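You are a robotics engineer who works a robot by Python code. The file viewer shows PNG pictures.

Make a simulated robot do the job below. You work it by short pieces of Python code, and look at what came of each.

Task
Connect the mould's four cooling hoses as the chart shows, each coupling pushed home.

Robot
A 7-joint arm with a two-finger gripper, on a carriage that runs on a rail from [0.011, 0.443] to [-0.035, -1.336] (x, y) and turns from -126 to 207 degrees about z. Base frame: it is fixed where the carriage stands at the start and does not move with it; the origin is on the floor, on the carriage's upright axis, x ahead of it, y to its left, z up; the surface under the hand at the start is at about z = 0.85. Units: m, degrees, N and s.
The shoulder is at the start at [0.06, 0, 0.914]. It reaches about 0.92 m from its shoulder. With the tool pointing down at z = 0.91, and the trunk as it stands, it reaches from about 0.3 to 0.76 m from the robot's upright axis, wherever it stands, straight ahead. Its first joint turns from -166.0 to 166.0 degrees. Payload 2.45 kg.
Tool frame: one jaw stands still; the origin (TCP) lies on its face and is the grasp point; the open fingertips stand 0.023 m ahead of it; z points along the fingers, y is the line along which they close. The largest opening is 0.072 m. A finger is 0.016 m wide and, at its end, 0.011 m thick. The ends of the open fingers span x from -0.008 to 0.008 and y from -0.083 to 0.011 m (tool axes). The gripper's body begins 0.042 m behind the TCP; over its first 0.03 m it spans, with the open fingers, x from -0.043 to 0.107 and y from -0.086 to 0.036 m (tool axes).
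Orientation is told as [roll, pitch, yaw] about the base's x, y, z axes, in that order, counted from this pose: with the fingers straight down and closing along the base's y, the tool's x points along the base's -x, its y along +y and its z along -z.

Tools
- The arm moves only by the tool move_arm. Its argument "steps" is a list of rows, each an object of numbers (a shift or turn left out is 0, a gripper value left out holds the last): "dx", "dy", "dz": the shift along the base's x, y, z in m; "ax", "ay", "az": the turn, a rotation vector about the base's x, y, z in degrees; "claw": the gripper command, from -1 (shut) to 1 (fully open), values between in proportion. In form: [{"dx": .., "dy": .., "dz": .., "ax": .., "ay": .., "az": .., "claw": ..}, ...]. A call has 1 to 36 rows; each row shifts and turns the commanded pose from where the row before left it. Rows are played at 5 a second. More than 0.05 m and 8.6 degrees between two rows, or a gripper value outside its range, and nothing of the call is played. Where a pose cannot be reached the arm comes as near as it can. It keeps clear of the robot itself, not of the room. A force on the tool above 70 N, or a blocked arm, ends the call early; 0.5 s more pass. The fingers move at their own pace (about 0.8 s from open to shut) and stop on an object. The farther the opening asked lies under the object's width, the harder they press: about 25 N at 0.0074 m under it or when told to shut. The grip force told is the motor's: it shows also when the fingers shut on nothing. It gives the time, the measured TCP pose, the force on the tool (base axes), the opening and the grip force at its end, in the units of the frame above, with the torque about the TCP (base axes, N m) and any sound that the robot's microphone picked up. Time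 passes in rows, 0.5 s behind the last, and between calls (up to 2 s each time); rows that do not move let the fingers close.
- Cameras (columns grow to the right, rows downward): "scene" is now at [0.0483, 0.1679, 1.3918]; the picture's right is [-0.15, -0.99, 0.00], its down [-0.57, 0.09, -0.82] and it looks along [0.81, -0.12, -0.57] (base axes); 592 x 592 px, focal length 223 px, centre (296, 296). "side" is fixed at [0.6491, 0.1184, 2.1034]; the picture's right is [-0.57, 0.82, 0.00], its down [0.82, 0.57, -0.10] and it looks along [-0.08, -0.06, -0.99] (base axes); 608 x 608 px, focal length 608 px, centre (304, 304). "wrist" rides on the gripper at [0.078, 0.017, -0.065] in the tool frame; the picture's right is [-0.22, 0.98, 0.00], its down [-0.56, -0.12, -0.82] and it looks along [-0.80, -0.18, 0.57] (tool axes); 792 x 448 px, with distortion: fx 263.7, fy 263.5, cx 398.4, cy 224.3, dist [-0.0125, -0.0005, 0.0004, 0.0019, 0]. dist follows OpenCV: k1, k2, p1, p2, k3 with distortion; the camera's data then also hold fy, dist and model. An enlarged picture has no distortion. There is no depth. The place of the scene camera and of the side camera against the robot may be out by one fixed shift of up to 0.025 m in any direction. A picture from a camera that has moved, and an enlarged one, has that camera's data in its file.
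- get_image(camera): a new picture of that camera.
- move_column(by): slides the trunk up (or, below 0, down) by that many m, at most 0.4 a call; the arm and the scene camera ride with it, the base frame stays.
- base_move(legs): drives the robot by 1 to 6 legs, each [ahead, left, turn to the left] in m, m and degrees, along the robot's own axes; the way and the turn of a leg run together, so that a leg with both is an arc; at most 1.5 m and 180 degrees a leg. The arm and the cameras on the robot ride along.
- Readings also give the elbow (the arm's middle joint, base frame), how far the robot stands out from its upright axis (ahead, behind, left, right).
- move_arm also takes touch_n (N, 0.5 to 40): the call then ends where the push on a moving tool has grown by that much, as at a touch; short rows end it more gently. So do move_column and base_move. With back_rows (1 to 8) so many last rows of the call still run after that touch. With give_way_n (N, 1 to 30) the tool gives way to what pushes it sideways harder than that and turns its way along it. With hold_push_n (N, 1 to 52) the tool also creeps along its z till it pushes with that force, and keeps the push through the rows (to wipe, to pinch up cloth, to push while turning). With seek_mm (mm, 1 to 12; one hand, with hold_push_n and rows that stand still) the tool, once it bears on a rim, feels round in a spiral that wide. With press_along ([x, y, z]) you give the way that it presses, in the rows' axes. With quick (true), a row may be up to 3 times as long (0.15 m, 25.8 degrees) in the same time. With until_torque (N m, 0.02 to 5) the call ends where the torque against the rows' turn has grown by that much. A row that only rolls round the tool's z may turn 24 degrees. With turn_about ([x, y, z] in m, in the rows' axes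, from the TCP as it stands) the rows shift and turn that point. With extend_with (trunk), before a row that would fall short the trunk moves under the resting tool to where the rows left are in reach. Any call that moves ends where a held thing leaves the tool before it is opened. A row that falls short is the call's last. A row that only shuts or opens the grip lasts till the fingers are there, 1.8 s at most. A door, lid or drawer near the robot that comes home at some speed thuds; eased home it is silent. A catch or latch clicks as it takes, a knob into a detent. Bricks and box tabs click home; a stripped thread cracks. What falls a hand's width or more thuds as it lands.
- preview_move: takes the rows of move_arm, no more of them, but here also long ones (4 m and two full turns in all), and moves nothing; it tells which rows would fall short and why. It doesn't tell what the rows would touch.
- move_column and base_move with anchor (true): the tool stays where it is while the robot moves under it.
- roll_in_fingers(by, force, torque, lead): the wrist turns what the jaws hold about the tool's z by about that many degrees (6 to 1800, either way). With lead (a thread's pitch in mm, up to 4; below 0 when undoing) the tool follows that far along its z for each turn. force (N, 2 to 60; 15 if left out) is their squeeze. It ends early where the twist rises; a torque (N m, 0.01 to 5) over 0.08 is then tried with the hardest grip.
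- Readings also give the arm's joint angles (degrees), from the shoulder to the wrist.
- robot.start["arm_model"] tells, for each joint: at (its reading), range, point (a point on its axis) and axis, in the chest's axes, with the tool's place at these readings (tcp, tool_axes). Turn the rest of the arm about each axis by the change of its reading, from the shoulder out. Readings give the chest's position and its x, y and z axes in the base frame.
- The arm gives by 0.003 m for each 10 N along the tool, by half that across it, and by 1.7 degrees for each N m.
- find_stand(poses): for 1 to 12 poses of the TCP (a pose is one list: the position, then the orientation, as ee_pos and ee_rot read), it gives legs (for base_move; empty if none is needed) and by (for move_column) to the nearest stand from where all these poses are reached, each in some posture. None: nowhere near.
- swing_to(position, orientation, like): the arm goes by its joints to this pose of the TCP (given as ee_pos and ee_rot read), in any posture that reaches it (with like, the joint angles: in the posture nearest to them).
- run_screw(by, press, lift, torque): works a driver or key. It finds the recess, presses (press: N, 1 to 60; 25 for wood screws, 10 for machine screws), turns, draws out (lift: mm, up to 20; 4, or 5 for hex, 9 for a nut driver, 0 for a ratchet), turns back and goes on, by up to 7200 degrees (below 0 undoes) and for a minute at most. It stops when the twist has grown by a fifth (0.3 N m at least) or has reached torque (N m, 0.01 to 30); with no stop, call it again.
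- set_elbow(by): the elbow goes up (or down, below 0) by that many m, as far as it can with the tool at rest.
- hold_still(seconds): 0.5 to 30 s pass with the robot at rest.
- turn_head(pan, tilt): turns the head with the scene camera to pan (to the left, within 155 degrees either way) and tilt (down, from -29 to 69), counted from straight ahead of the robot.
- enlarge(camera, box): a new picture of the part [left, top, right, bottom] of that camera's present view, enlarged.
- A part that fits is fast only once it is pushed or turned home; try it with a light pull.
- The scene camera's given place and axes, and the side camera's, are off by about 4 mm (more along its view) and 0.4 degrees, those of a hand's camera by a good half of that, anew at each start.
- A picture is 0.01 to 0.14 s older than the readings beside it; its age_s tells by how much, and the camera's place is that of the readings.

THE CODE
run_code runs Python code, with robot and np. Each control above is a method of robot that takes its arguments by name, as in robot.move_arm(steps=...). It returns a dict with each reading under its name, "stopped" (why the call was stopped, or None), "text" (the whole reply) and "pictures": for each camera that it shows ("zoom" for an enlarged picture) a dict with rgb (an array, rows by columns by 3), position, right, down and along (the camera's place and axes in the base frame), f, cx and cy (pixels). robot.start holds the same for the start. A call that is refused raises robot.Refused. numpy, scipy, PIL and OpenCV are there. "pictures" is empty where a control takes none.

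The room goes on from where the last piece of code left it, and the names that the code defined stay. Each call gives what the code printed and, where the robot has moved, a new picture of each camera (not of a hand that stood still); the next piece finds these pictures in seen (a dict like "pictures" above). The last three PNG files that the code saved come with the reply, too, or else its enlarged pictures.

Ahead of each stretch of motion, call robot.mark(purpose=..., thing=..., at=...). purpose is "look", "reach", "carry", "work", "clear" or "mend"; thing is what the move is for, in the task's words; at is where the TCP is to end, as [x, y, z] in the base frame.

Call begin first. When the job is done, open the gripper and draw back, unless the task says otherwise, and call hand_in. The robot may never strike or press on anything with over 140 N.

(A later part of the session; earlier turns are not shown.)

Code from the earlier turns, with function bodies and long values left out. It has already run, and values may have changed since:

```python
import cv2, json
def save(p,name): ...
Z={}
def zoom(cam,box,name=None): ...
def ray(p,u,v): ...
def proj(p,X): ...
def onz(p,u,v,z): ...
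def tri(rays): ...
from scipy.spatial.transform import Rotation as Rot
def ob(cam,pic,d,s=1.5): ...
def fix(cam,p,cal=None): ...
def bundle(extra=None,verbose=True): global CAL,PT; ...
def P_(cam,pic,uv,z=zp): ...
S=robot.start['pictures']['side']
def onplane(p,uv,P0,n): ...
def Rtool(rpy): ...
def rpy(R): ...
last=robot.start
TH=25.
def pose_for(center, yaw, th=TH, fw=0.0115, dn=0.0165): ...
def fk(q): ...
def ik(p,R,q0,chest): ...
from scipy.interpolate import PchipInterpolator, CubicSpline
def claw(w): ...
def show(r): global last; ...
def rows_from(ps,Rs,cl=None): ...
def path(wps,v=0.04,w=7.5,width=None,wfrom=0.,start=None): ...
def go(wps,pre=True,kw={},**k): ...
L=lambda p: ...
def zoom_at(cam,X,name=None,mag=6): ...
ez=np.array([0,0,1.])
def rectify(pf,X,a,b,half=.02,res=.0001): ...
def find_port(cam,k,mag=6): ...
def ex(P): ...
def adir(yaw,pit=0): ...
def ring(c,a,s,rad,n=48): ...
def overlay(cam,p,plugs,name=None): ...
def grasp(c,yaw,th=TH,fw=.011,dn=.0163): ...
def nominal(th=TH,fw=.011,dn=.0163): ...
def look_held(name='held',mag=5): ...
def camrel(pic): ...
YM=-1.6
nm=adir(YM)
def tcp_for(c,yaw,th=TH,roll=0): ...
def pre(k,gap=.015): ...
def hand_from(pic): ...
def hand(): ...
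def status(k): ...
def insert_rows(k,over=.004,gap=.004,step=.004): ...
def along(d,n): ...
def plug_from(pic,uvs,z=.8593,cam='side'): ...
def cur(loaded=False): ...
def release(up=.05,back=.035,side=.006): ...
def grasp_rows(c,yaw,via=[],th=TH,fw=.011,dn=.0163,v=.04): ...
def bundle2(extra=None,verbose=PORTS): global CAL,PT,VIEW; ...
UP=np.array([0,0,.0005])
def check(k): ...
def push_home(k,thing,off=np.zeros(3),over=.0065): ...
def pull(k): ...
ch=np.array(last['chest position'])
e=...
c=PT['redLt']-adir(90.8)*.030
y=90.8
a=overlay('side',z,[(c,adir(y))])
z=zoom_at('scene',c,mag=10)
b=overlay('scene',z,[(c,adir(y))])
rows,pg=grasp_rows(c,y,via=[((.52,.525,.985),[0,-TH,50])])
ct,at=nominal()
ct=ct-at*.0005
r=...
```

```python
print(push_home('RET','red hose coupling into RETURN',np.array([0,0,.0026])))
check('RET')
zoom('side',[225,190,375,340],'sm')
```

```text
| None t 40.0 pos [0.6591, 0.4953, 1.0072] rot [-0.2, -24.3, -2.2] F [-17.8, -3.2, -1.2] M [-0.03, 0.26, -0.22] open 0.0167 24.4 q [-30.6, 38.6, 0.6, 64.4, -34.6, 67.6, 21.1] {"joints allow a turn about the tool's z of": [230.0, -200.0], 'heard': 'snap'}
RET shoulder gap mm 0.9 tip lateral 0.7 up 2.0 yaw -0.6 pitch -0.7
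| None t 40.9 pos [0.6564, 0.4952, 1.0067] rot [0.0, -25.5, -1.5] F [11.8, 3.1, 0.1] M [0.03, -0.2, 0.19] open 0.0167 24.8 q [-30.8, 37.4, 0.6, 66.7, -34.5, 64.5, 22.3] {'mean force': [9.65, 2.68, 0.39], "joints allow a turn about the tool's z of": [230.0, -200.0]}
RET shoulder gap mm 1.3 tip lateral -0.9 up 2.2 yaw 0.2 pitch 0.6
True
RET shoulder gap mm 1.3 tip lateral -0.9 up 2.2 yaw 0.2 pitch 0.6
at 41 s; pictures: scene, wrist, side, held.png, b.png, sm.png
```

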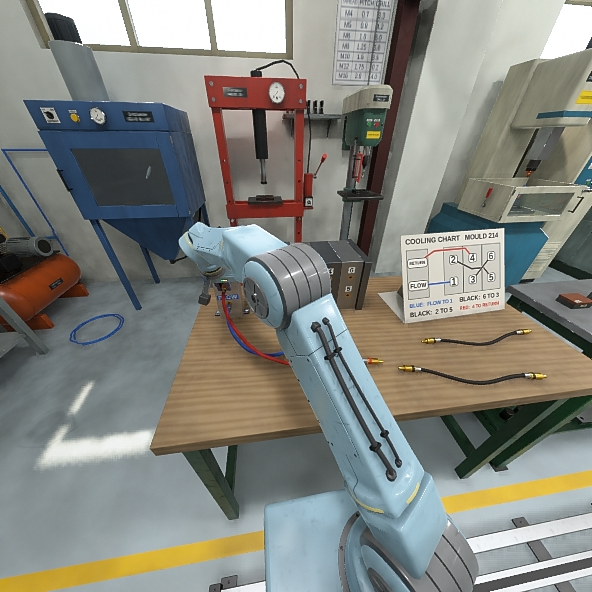

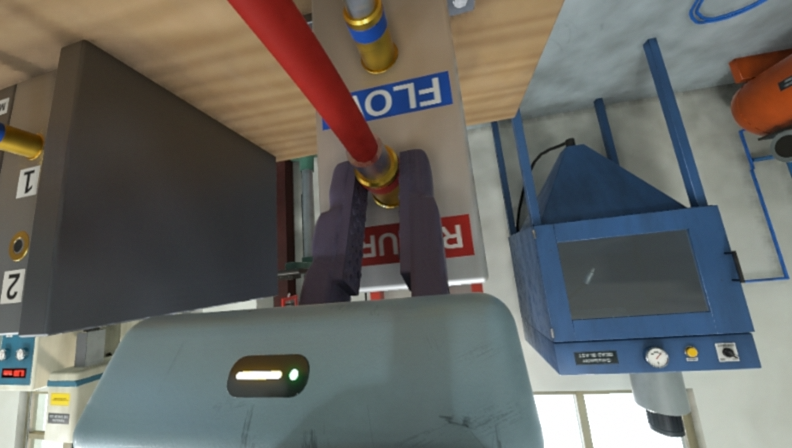

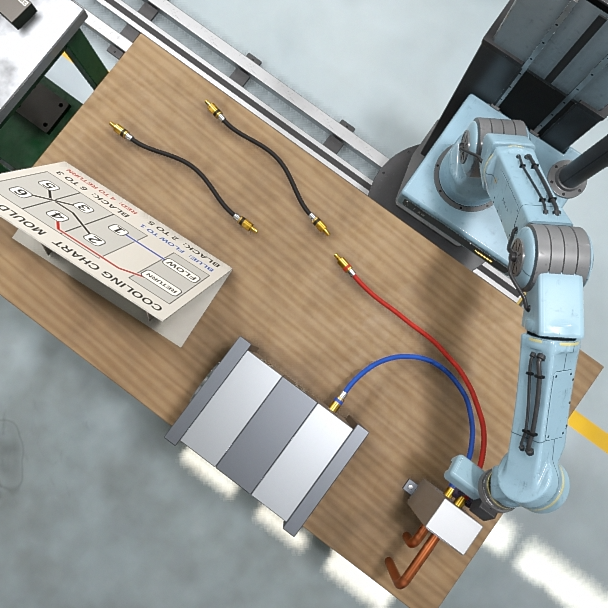

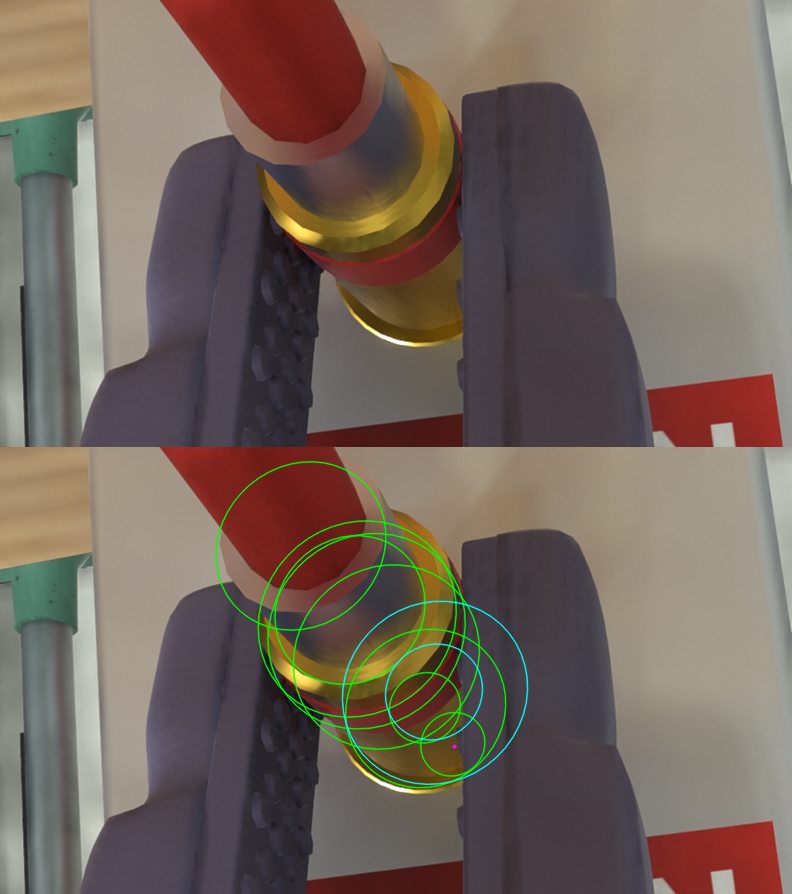

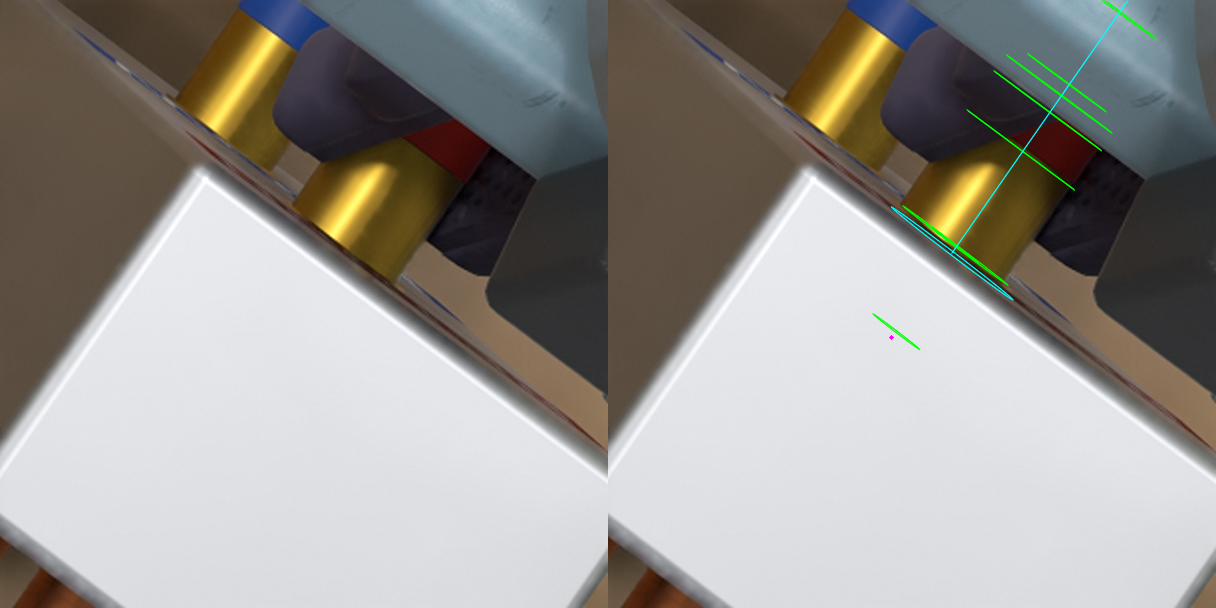

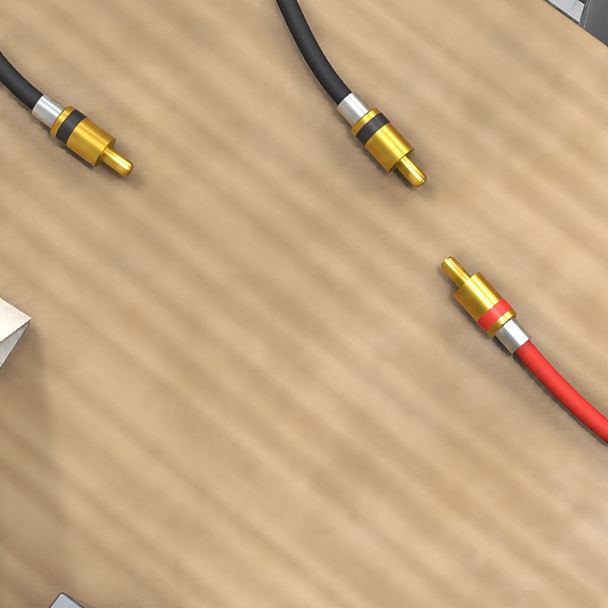

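```python
rows,e=release()
robot.mark(purpose='clear',thing='red hose coupling in RETURN',at=L(e))
show(robot.move_arm(steps=rows))
y=88.7; c=PT['farLt']-adir(y)*.030; c[2]=.859
z=zoom_at('side',c,mag=8); a=overlay('side',z,[(c,adir(y))])
z=zoom_at('scene',c,mag=10); b=overlay('scene',z,[(c,adir(y))])
save(np.hstack([a[:592],b]),'a.png')
rows,pg=grasp_rows(c,y,via=[((.51,.22,1.055),[0,-TH,35]),((.465,-.08,.98),[0,-TH,80])],v=.045)
print(len(rows),robot.preview_move(steps=rows)['text'])
```

```text
| None t 42.5 pos [0.6198, 0.5043, 1.058] rot [0.0, -25.1, -2.0] F [-0.8, 0.0, 0.2] M [-0.02, 0.03, -0.03] open 0.0356 0.0 q [-33.8, 32.4, -0.1, 66.8, -36.3, 71.7, 21.2] {"joints allow a turn about the tool's z of": [240.0, -200.0]}
23 every row is in reach
at 43 s; pictures: scene, wrist, side, a.png
```

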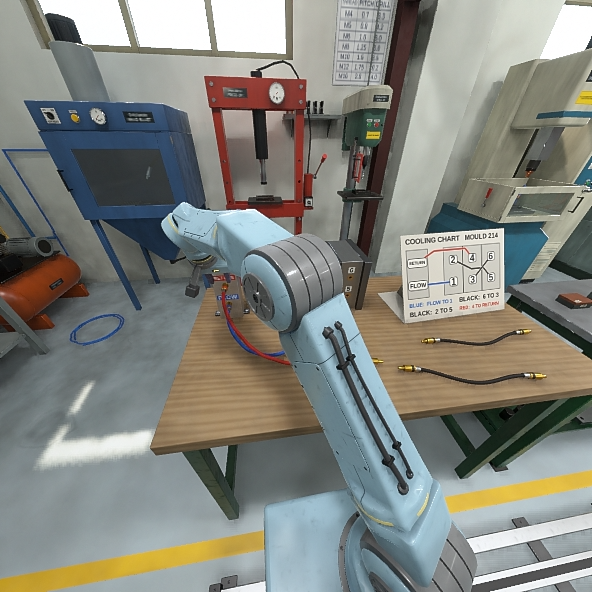

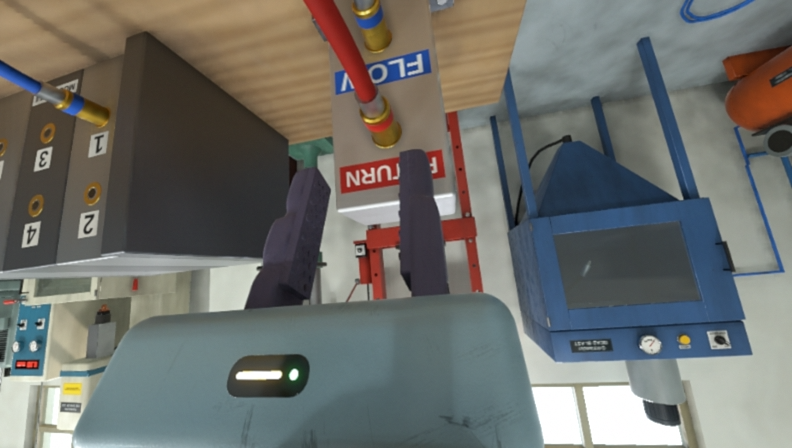

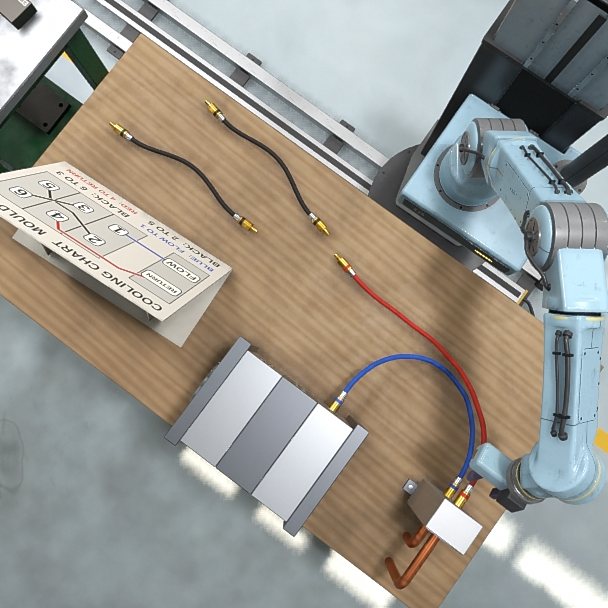

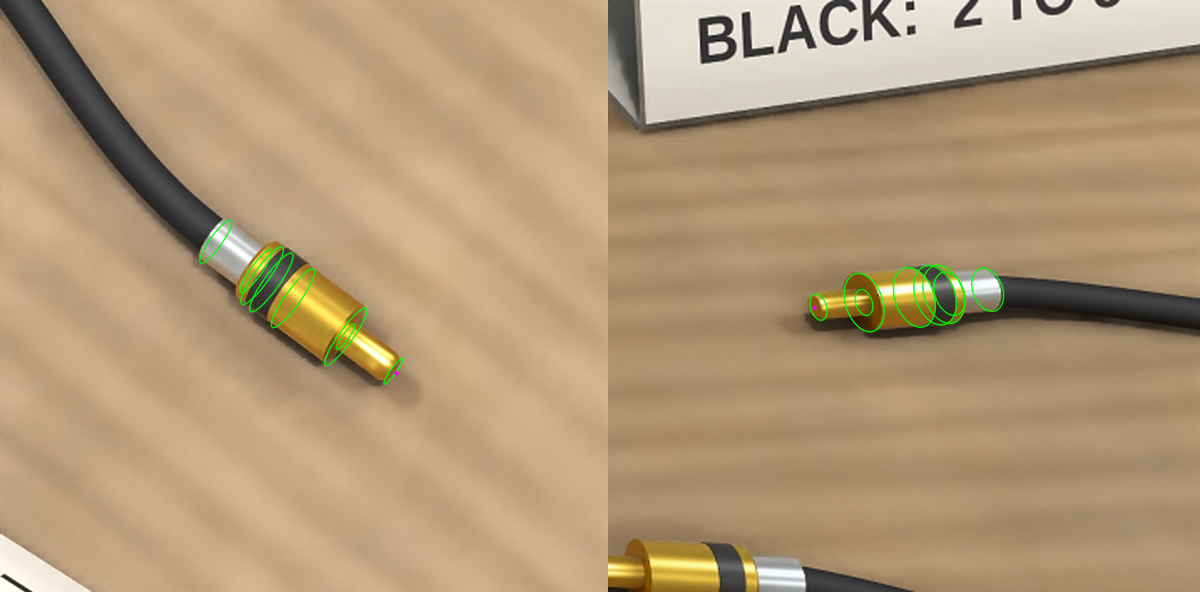

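```python
robot.mark(purpose='reach',thing='black hose coupling',at=L(pg))
r=show(robot.move_arm(steps=rows)); print(pg,cur())
ct,at=nominal(dn=.017); ct=ct-at*.0005; look_held('a')
if not r['stopped'] and .015<r['opening']<.0185:
    robot.mark(purpose='carry',thing='black hose coupling to port 3',at=L(tcp_for(pre('3'),YM)[0]))
    r=go([tcp_for((.487,-.03,.888),75),tcp_for((.555,.11,.911),38),tcp_for(pre('3',.016)+UP,YM)],v=.03,start=cur())
    check('3')
```

```text
| None t 47.7 pos [0.4594, -0.1534, 0.874] rot [0.1, -25.1, 88.7] F [0.1, 0.6, -0.3] M [0.01, -0.02, 0.01] open 0.0168 25.0 q [55.7, 40.6, 14.5, 86.4, -15.0, 84.6, -160.8] {'mean force': [0.23, -0.07, 0.29], "joints allow a turn about the tool's z of": [360.0, -40.0]}
[ 0.4583 -0.1529  0.8753] (array([ 0.4589, -0.1528,  0.8746]), array([  0.0931, -25.0927,  88.7435]))
| None t 52.0 pos [0.618, 0.1511, 0.9308] rot [0.0, -24.8, -1.6] F [-0.3, -0.4, -0.1] M [0.01, -0.01, 0.01] open 0.0168 24.7 q [-7.0, 24.9, -14.6, 104.4, 8.4, 31.8, -24.6] {"joints allow a turn about the tool's z of": [300.0, -200.0]}
3 shoulder gap mm 32.4 tip lateral 1.6 up -0.3 yaw 0.0 pitch -0.2
at 52 s; pictures: scene, wrist, side, a.png, held.png, b.png
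```

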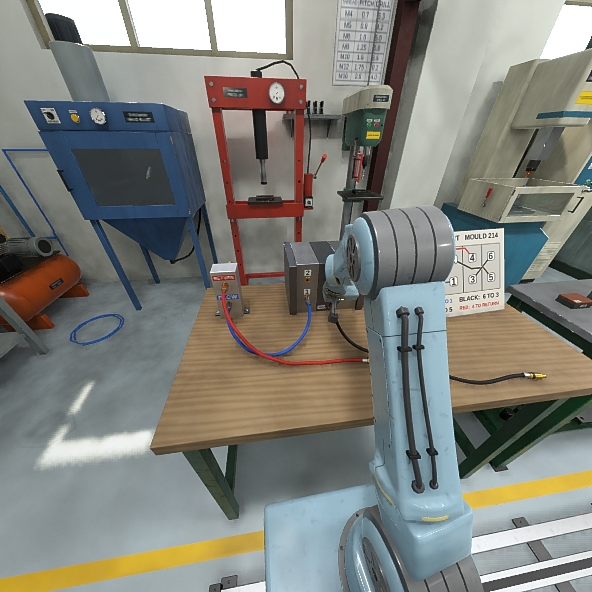

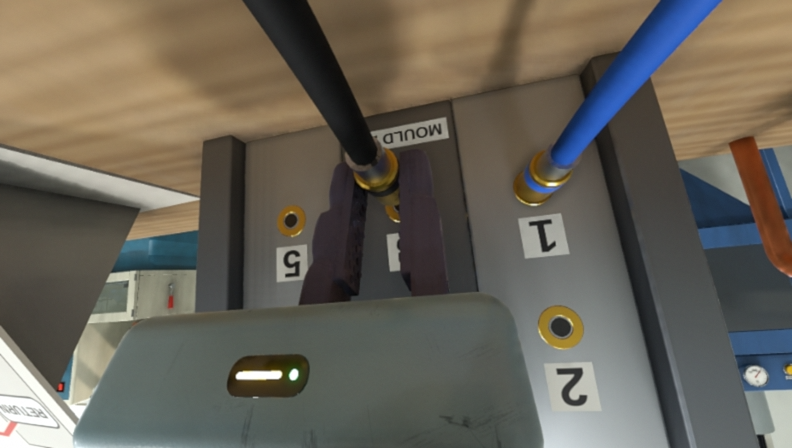

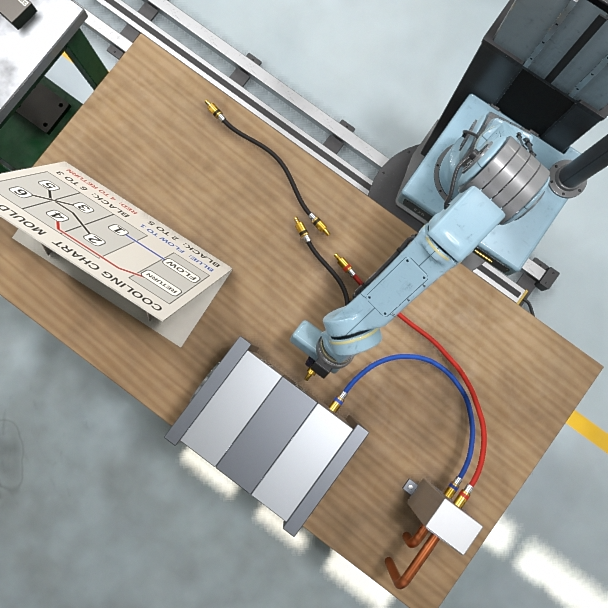

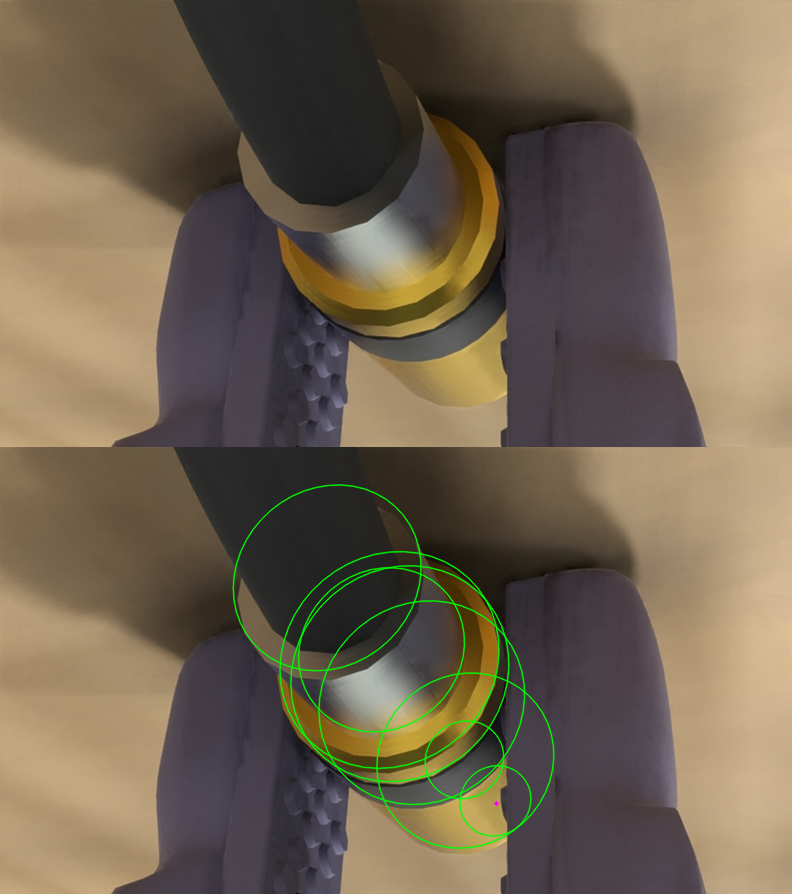

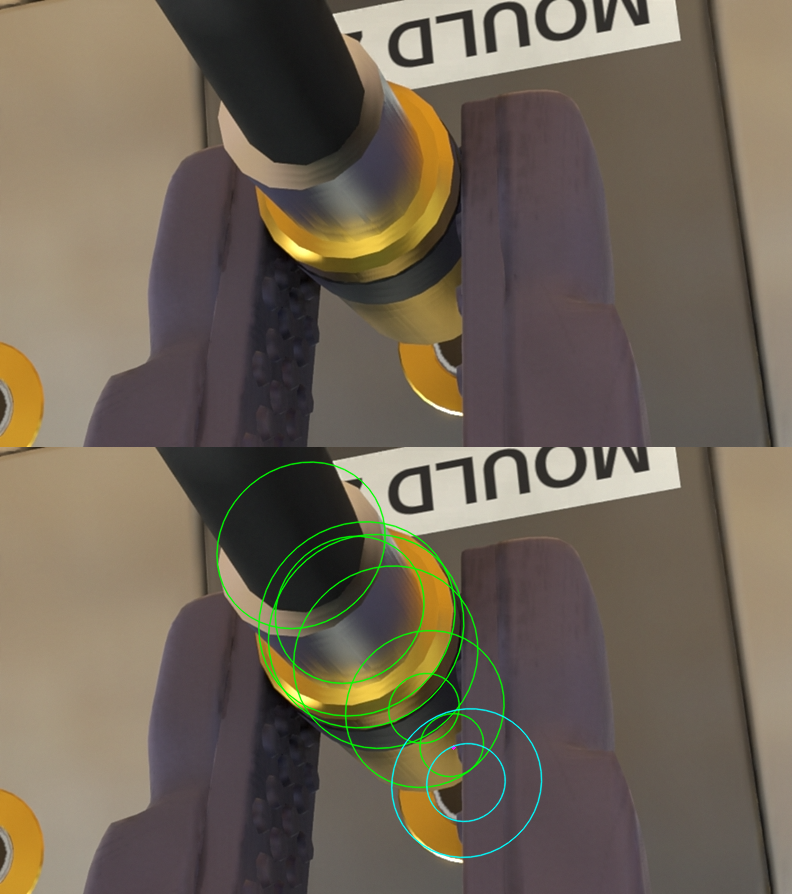

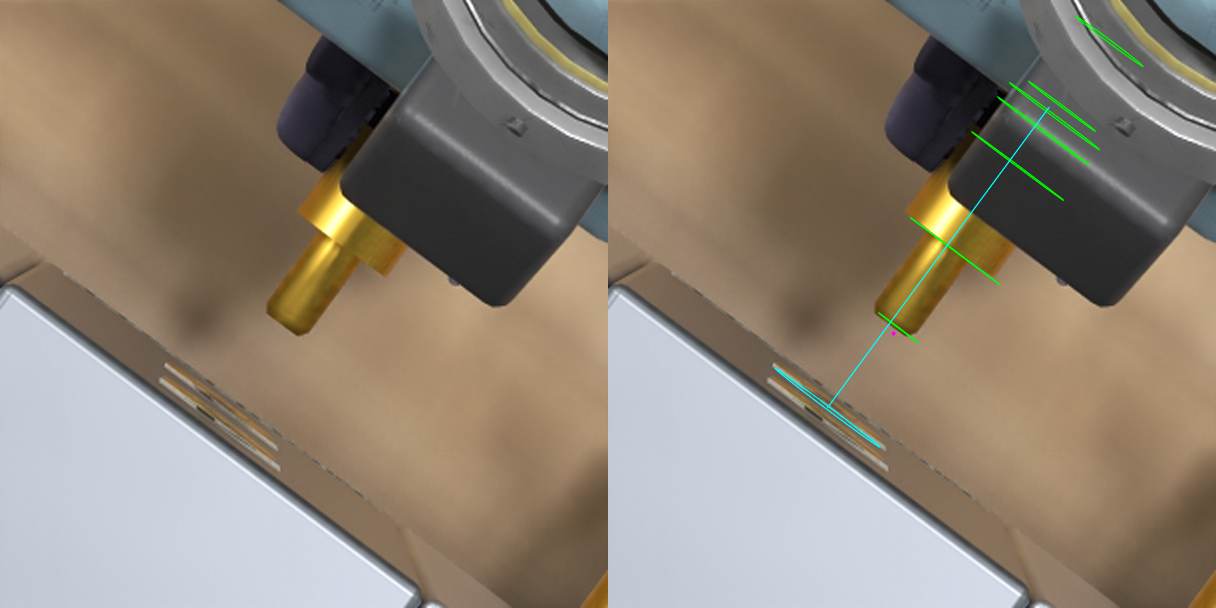

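```python
print(push_home('3','black hose coupling into port 3',np.array([0,.001,.0002]),over=.007))
check('3')
zoom('side',[260,185,380,305],'sm')
```

```text
| None t 54.2 pos [0.6506, 0.1496, 0.9313] rot [0.1, -24.1, -1.8] F [-22.7, 1.3, -2.0] M [0.03, 0.29, -0.15] open 0.0168 25.5 q [-6.5, 29.2, -14.7, 96.6, 6.8, 36.9, -24.8] {"joints allow a turn about the tool's z of": [260.0, -190.0], 'heard': 'snap'}
3 shoulder gap mm -0.1 tip lateral 0.8 up -0.2 yaw -0.1 pitch -0.8
| None t 55.1 pos [0.6495, 0.1489, 0.9305] rot [-0.1, -25.5, -1.1] F [12.7, 0.3, -3.1] M [0.05, -0.14, 0.12] open 0.0168 24.6 q [-6.0, 28.3, -14.0, 98.4, 8.0, 34.0, -25.2] {'mean force': [13.95, -0.03, -2.49], "joints allow a turn about the tool's z of": [260.0, -200.0]}
3 shoulder gap mm 0.2 tip lateral -0.8 up 0.5 yaw 0.5 pitch 0.6
True
3 shoulder gap mm 0.2 tip lateral -0.8 up 0.5 yaw 0.5 pitch 0.6
at 55 s; pictures: scene, wrist, side, held.png, b.png, sm.png
```

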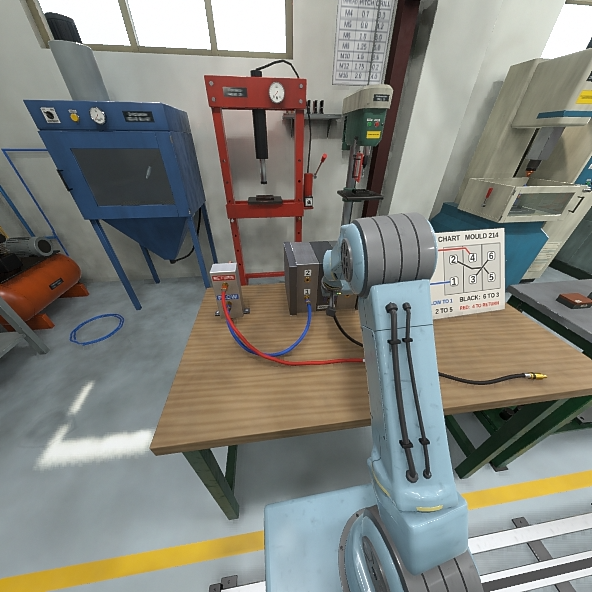

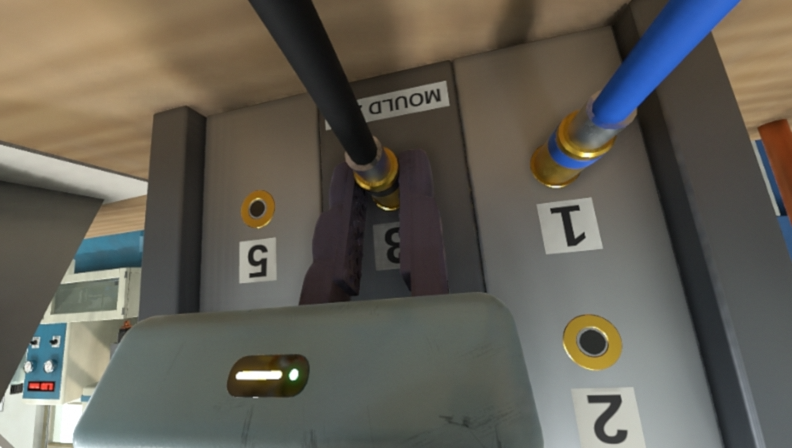

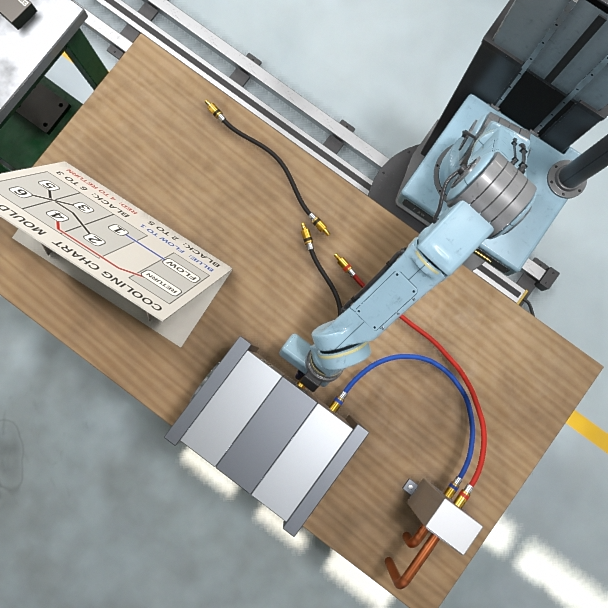

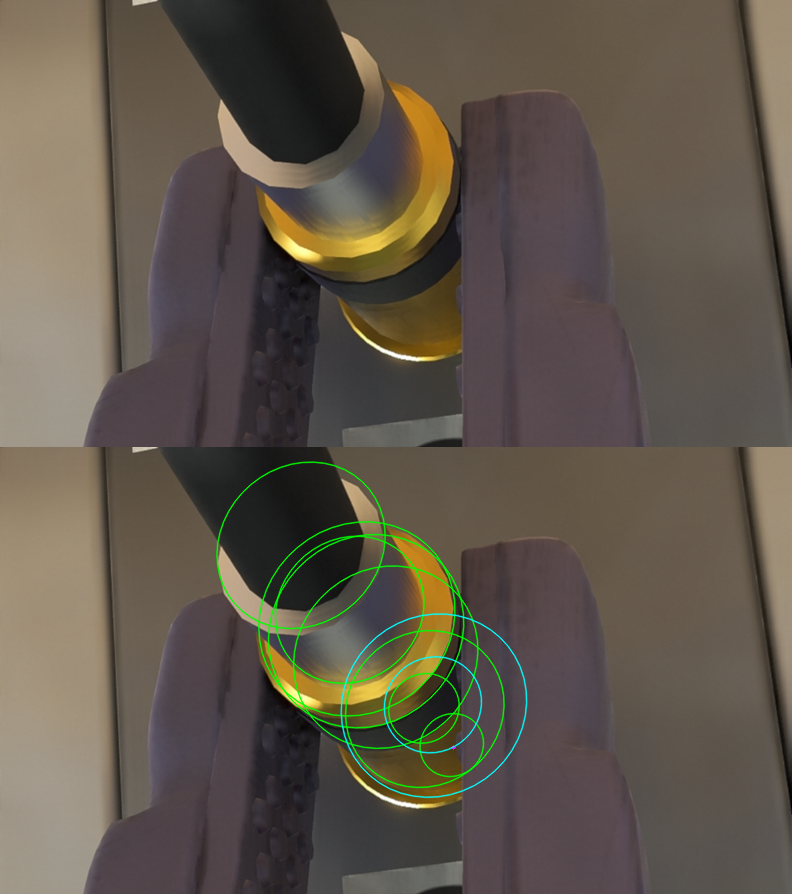

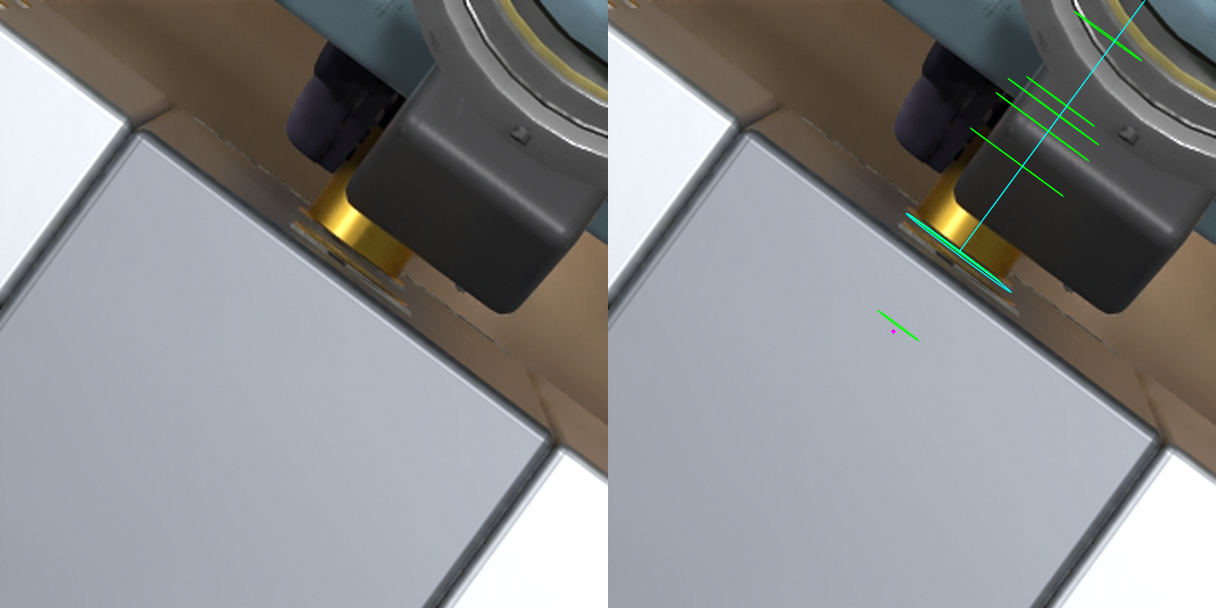

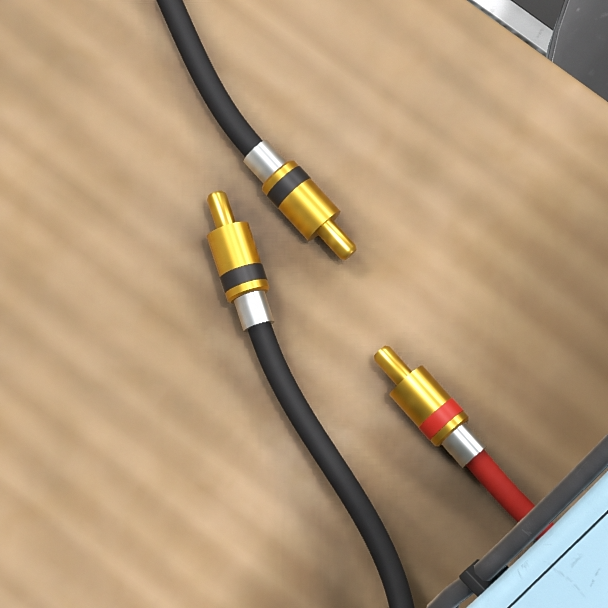

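```python
def pull(k):
    f=-np.array(last.get('mean force',last['wrist_force']))@nm
    r=show(robot.move_arm(steps=along(-(max(f,0)*.0003+.004),2)+[{},{}])); status(k)
cA,yA=plug_from('sm',[(217,192),(228,228),(258,326)])
cB,yB=plug_from('sm',[(351,255),(324,226),(255,150)])
cR,yR=plug_from('sm',[(380,349),(406,380),(472,458)])
from scipy.optimize import minimize
import time
HP=dict(far=[(234,215.5),(221,202),(211,188),(201,175),(190,165),(175,157),(160,152),(145,146.5),(131.5,139)],
   near=[(310,214.5),(301,203),(293,186),(286,170),(276,156),(263,146),(249,138),(235,130),(223.5,120)],
   red=[(525.5,392.5),(500,372),(478,347),(460,323),(440,301),(415,286),(390,280),(360,273),(335,263),(314,252.5)])
HY=dict(far=(88.7,-91.7),near=(76.9,-103.3),red=(90.8,-88.5))
def simhose(name,wps,B=.007,Pw=.3,mu=.4,N=12,steps=30):
    X=np.array([P_('side',S,q,.856) for q in HP[name]]); s=np.r_[0,np.cumsum(np.linalg.norm(np.diff(X,axis=0),axis=1))]; Lh=s[-1]; l=Lh/N
    Xn=CubicSpline(s,X)(np.linspace(0,Lh,N+1)); d=np.diff(Xn,axis=0)
    ang=np.unwrap(np.r_[np.radians(HY[name][0]+180),np.arctan2(d[:,1],d[:,0]),np.radians(HY[name][1])])
    th0=np.zeros((N+1,3)); th0[:,2]=np.diff(ang); K=np.ones((N+1,3))*B/l; K[:,0]*=.7; K[0]*=2;K[-1]*=2
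    rad=np.r_[np.full(N+1,.005),.009,.009,.004]; wt=np.r_[np.full(N+1,l),Pw/2,Pw/2,0]
    W=np.array([np.r_[Xn[0,:2]+adir(HY[name][0])[:2]*.028,.859,HY[name][0]]]+[np.r_[c,y] for c,y in wps]); u=np.r_[0,np.cumsum(np.linalg.norm(np.diff(W[:,:3],axis=0),axis=1))]; f=PchipInterpolator(u,W)
    def kin(th,w):
        R=Rot.from_euler('z',w[3]+180,degrees=True).as_matrix(); E=Rot.from_rotvec(th).as_matrix(); x=[w[:3]+R[:,0]*.028];Rp=[]
        for i in range(N+1):
            Rp.append(R);R=R@E[i]
            if i<N: x.append(x[-1]+l*R[:,0])
        x+=[x[N]+R[:,0]*k for k in (.014,.042,.057)]; return np.array(x),np.array(Rp)
    th=th0.copy(); x0,_=kin(th,W[0]); Nf=wt.copy(); kc=150.; tr=[]
    for uu in np.linspace(0,u[-1],steps):
        w=f(uu)
        def E(t):
            t=t.reshape(-1,3); x,Rp=kin(t,w); pen=np.maximum(0,.85+rad-x[:,2]); dx=(x-x0)[:,:2]; n=np.sqrt((dx**2).sum(1)+1e-6)
            e=.5*(K*(t-th0)**2).sum()+wt@x[:,2]+.5*kc*(pen**2).sum()+mu*Nf@n
            g=np.c_[(mu*Nf/n)[:,None]*dx,wt-kc*pen]; G=np.cumsum(g[::-1],0)[::-1]; M=np.cumsum(np.cross(x,g)[::-1],0)[::-1]
            T=np.einsum('nji,nj->ni',Rp,(M-np.cross(x,G))[:N+1]); T=T-.5*np.cross(t,T)
            return e*100,100*(K*(t-th0)+T).ravel()
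        th=minimize(E,th.ravel(),jac=True,method='L-BFGS-B',options=dict(maxiter=60)).x.reshape(-1,3)
        x0,_=kin(th,w); Nf=.4*Nf+.6*kc*np.maximum(0,.85+rad-x0[:,2]); tr.append(x0)
    a=x0[-1]-x0[N]; a/=np.linalg.norm(a)
    return x0[N]+a*.028,np.degrees(np.arctan2(a[1],a[0])),np.degrees(np.arcsin(a[2])),np.array(tr)
home=lambda k:PT[k]-nm*.015
wA=[((.487,-.03,.888),75),((.555,.11,.911),38),(pre('3',.016),YM),(home('3'),YM)]
wR=[((.46,.555,.925),68),((.56,.52,.98),25),(pre('RET',.016),YM),(home('RET'),YM)]
t0=time.time()
for B,Pw,mu in [(.007,.3,.4),(.004,.3,.4),(.007,.3,.2),(.007,.6,.3),(.007,.15,.6)]:
    print(B,Pw,mu,[np.round(np.r_[o[0],o[1],o[2]],3) for o in (simhose('far',wA,B,Pw,mu),simhose('red',wR,B,Pw,mu))],round(time.time()-t0))
```

```text
plug [ 0.4163 -0.0236  0.8593] -128.2 len 0.05785029758123822
plug [ 0.3811 -0.0169  0.8593] 76.9 len 0.05846432548648414
plug [0.4209 0.0733 0.8593] -105.3 len 0.057936663413210826
0.007 0.3 0.4 [array([   0.362,    0.055,    0.859, -152.55 ,   -9.198]), array([   0.352,    0.127,    0.858, -111.708,   -0.725])] 0
0.004 0.3 0.4 [array([   0.4  ,   -0.003,    0.858, -133.277,   -4.98 ]), array([   0.362,    0.107,    0.858, -111.932,   -0.285])] 1
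0.007 0.3 0.2 [array([   0.343,    0.109,    0.859, -169.098,   -9.144]), array([   0.257,    0.207,    0.858, -129.778,   -0.257])] 1
0.007 0.6 0.3 [array([   0.381,    0.022,    0.857, -141.91 ,   -7.63 ]), array([   0.414,    0.097,    0.857, -101.292,   -1.254])] 1
0.007 0.15 0.6 [array([   0.356,    0.068,    0.86 , -156.893,   -9.738]), array([   0.216,    0.235,    0.858, -140.733,   -0.349])] 2
at 55 s; pictures: none, as the robot has not moved
```

```python
sc_=[]
for B in (.003,.005,.007):
  for Pw in (.3,.45,.65,.9):
    for mu in (.3,.45,.6):
        a=simhose('far',wA,B,Pw,mu);b=simhose('red',wR,B,Pw,mu)
        sc_.append((np.linalg.norm(a[0]-cA)+np.linalg.norm(b[0]-cR)+.001*(abs(a[1]-yA)+abs(b[1]-yR)),B,Pw,mu))
sc_.sort(); print(np.array(sc_[:6]))
e2=[(pre('2',.016),YM),(home('2'),YM)]
paths={'direct':[((.42,.06,.92),62),((.54,.185,.985),25)]+e2,
'left':[((.395,.08,.92),75),((.45,.22,.98),45),((.55,.235,.99),10)]+e2,
'left2':[((.39,.09,.92),80),((.44,.26,.99),50),((.55,.26,.995),10)]+e2,
'high':[((.40,.07,.95),70),((.46,.20,1.05),35),((.56,.22,1.02),5)]+e2}
for k,w in paths.items():
    for _,B,Pw,mu in sc_[:4]:
        o=simhose('near',w,B,Pw,mu,steps=40); pts=o[3].reshape(-1,3)
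        dA=min(np.linalg.norm(pts-(cA+adir(yA)*s),axis=1).min() for s in (0,.03)); dR=min(np.linalg.norm(pts-(cR+adir(yR)*s),axis=1).min() for s in (0,.03))
        print(k,np.round(np.r_[o[0],o[1],o[2]],3),'minA %.3f minR %.3f xmin %.3f'%(dA,dR,pts[:,0].min()))
```

```text
[[0.0152 0.003  0.45   0.3   ]
 [0.0178 0.005  0.45   0.45  ]
 [0.0217 0.007  0.65   0.45  ]
 [0.0243 0.005  0.3    0.6   ]
 [0.0247 0.005  0.9    0.3   ]
 [0.0281 0.007  0.45   0.6   ]]
direct [   0.402    0.106    0.862 -143.608  -19.278] minA 0.024 minR 0.033 xmin 0.299
direct [   0.394    0.118    0.864 -146.926  -24.538] minA 0.024 minR 0.045 xmin 0.299
direct [   0.392    0.121    0.864 -147.898  -26.102] minA 0.024 minR 0.047 xmin 0.299
direct [   0.39     0.124    0.865 -148.887  -25.621] minA 0.024 minR 0.050 xmin 0.299
left [   0.39     0.125    0.862 -150.915  -19.272] minA 0.024 minR 0.058 xmin 0.299
left [   0.383    0.136    0.864 -154.108  -24.499] minA 0.024 minR 0.058 xmin 0.299
left [   0.382    0.14     0.864 -155.143  -26.059] minA 0.024 minR 0.058 xmin 0.299
left [   0.38     0.143    0.865 -155.957  -25.583] minA 0.024 minR 0.058 xmin 0.299
left2 [   0.387    0.129    0.862 -152.618  -19.267] minA 0.024 minR 0.056 xmin 0.299
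left2 [   0.381    0.141    0.864 -155.599  -24.496] minA 0.024 minR 0.056 xmin 0.299
left2 [   0.38     0.144    0.864 -156.668  -26.043] minA 0.024 minR 0.056 xmin 0.299
left2 [   0.379    0.147    0.865 -157.446  -25.568] minA 0.024 minR 0.056 xmin 0.299
high [   0.387    0.129    0.862 -152.629  -19.262] minA 0.024 minR 0.063 xmin 0.299
high [   0.38     0.144    0.864 -156.965  -24.482] minA 0.024 minR 0.074 xmin 0.299
high [   0.378    0.148    0.864 -158.127  -26.026] minA 0.024 minR 0.074 xmin 0.299
high [   0.376    0.154    0.865 -159.804  -25.549] minA 0.024 minR 0.074 xmin 0.294
at 55 s; pictures: none, as the robot has not moved
```

```python
rows,e=release()
rows[0]['dx']+=.0015
robot.mark(purpose='clear',thing='black hose coupling in port 3',at=L(e))
show(robot.move_arm(steps=rows))
pg,rg=pose_for(cB,yB,TH,.011,.0163); ty=Rtool(rg)[:,1]
rows=path([((.47,.05,.98),[0,-TH,50]),(pg+ty*.0035+ez*.025,rg)],start=cur(),width=.023,wfrom=.2)
pv=robot.preview_move(steps=rows)['text']; print(pv)
if pv.startswith('every'):
    robot.mark(purpose='reach',thing='second black hose coupling',at=L(pg))
    show(robot.move_arm(steps=rows)); print(cur(),pg+ty*.0035)
    z=zoom_at('wrist',cB+ez*.012-ty*.008,mag=3); Z['h']=z
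    im=overlay('wrist',z,[(cB,adir(yB)),(cA,adir(yA))]); ph,Rh=hand(); pf=fix('wrist',z); o=last['opening']
    for y0,y1 in [(0,.011),(-o,-o-.011)]:
        for dz in (0,.025):
            uv=np.array([proj(pf,ph-ez*dz+Rh@[x_,y_,.023]) for x_,y_ in [(.008,y0),(.008,y1),(-.008,y1),(-.008,y0)]]); cv2.polylines(im,[uv.astype('i4')],True,(0,255,255),1)
    save(np.vstack([z['rgb'],im]),'a.png')
```

```text
| None t 56.8 pos [0.6114, 0.1577, 0.9806] rot [0.0, -25.0, -1.7] F [0.2, 0.3, -0.6] M [0.01, 0.01, 0.02] open 0.0355 0.0 q [-9.6, 20.7, -17.0, 101.2, 2.7, 39.9, -22.8] {"joints allow a turn about the tool's z of": [300.0, -190.0]}
every row is in reach
| None t 60.0 pos [0.3686, -0.0241, 0.9019] rot [-0.4, -25.2, 77.2] F [0.6, 0.2, 0.0] M [0.01, 0.0, 0.01] open 0.0227 0.2 q [43.0, 18.5, -2.6, 121.1, 8.0, 67.4, -158.9] {"joints allow a turn about the tool's z of": [360.0, -20.0]}
(array([ 0.3684, -0.0239,  0.9011]), array([ -0.3804, -25.2381,  77.2088])) [ 0.3664 -0.0248  0.8756]
at 60 s; pictures: scene, wrist, side, a.png
```

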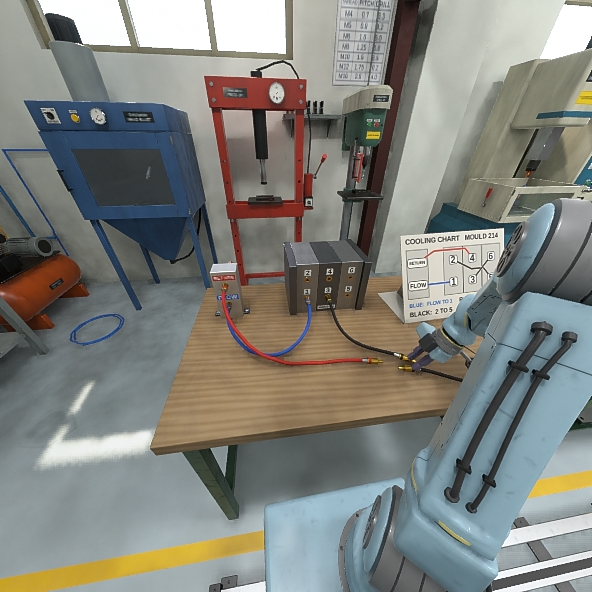

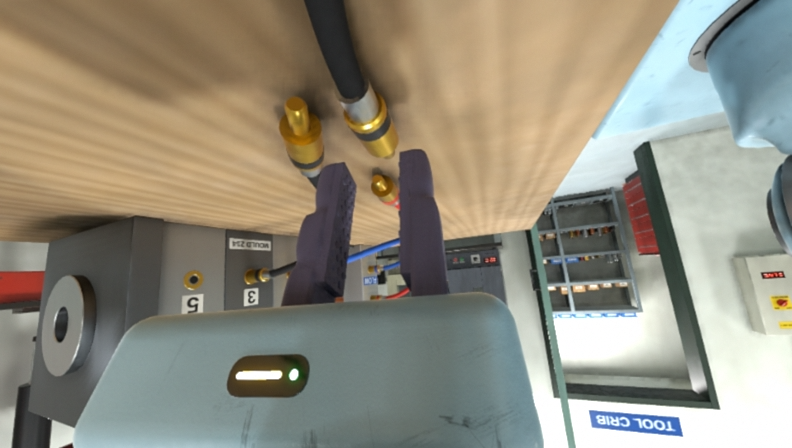

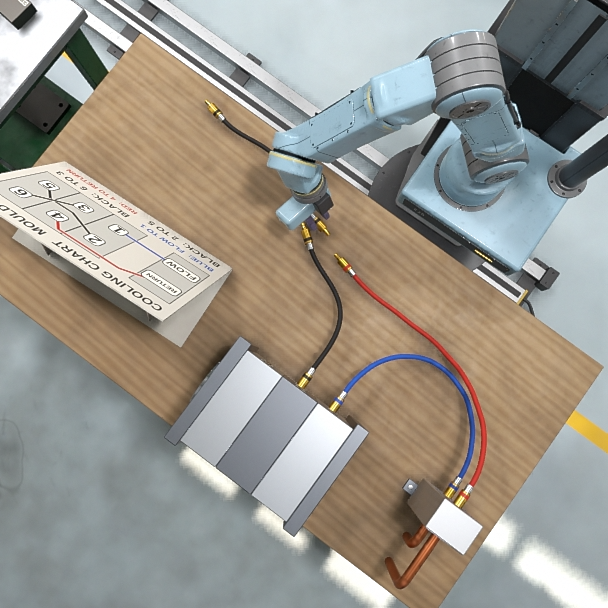

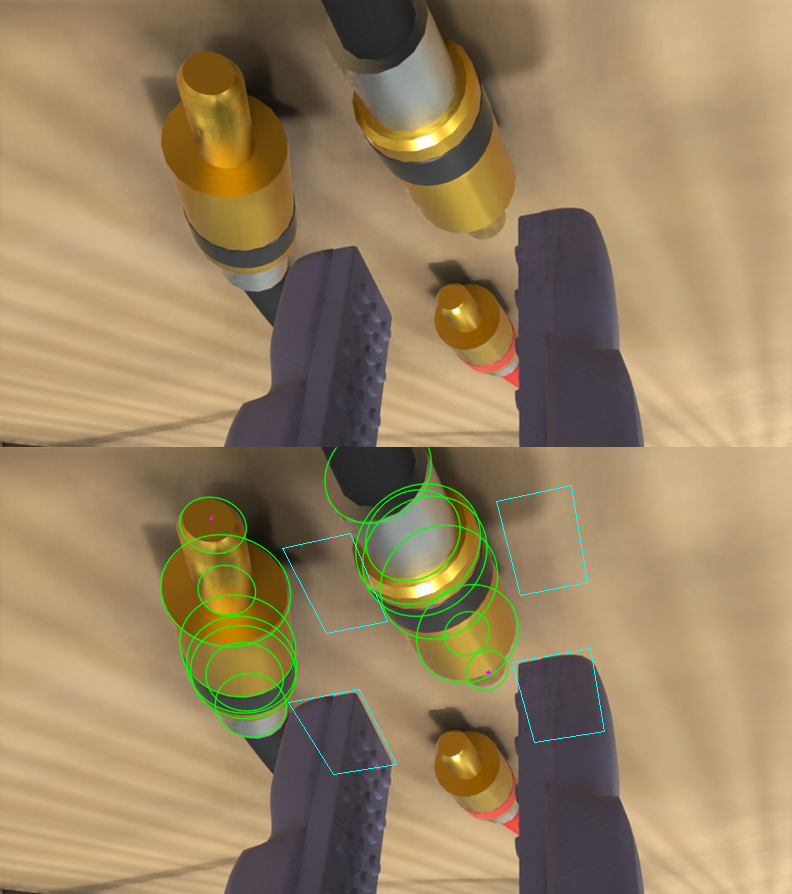

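```python
rows=path([(pg+ty*.0036+adir(yB)*.0005,rg)],start=cur(),v=.02); d=-ty*.002
rows+=[dict(dx=float(d[0]),dy=float(d[1]),claw=-1.),{},{}]
r=show(robot.move_arm(steps=rows)); print(pg,cur())
ct,at=nominal(dn=.017); ct=ct-at*.001; look_held('a')
if not r['stopped'] and .015<r['opening']<.0185 and abs(r['wrist_force'][2])<5:
    robot.mark(purpose='carry',thing='second black hose coupling to port 2',at=L(tcp_for(pre('2'),YM)[0]))
    r=go([tcp_for((.393,.08,.935),75),tcp_for((.455,.215,.995),42),tcp_for((.55,.228,.993),10),tcp_for(pre('2',.016)+UP,YM)],v=.028,start=cur())
    check('2')
```

```text
| None t 61.6 pos [0.3669, -0.0255, 0.8757] rot [0.1, -24.6, 76.8] F [0.0, 1.2, 1.7] M [0.02, -0.02, -0.03] open 0.0169 25.3 q [43.1, 21.1, -2.5, 122.6, 10.2, 62.7, -159.0] {'mean force': [0.31, 0.83, 0.93], "joints allow a turn about the tool's z of": [360.0, -90.0]}
[ 0.3698 -0.0256  0.8756] (array([ 0.367 , -0.0253,  0.8756]), array([  0.0628, -24.6787,  76.8968]))
| None t 66.5 pos [0.6208, 0.225, 1.0061] rot [0.3, -25.3, -1.8] F [-0.3, -0.2, -0.7] M [0.0, 0.02, 0.03] open 0.0169 25.0 q [1.8, 20.0, 8.5, 97.0, -20.8, 44.7, 1.7] {"joints allow a turn about the tool's z of": [290.0, -200.0]}
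2 shoulder gap mm 32.5 tip lateral -1.5 up 0.5 yaw 0.1 pitch 0.3
at 67 s; pictures: scene, wrist, side, a.png, held.png, b.png
```

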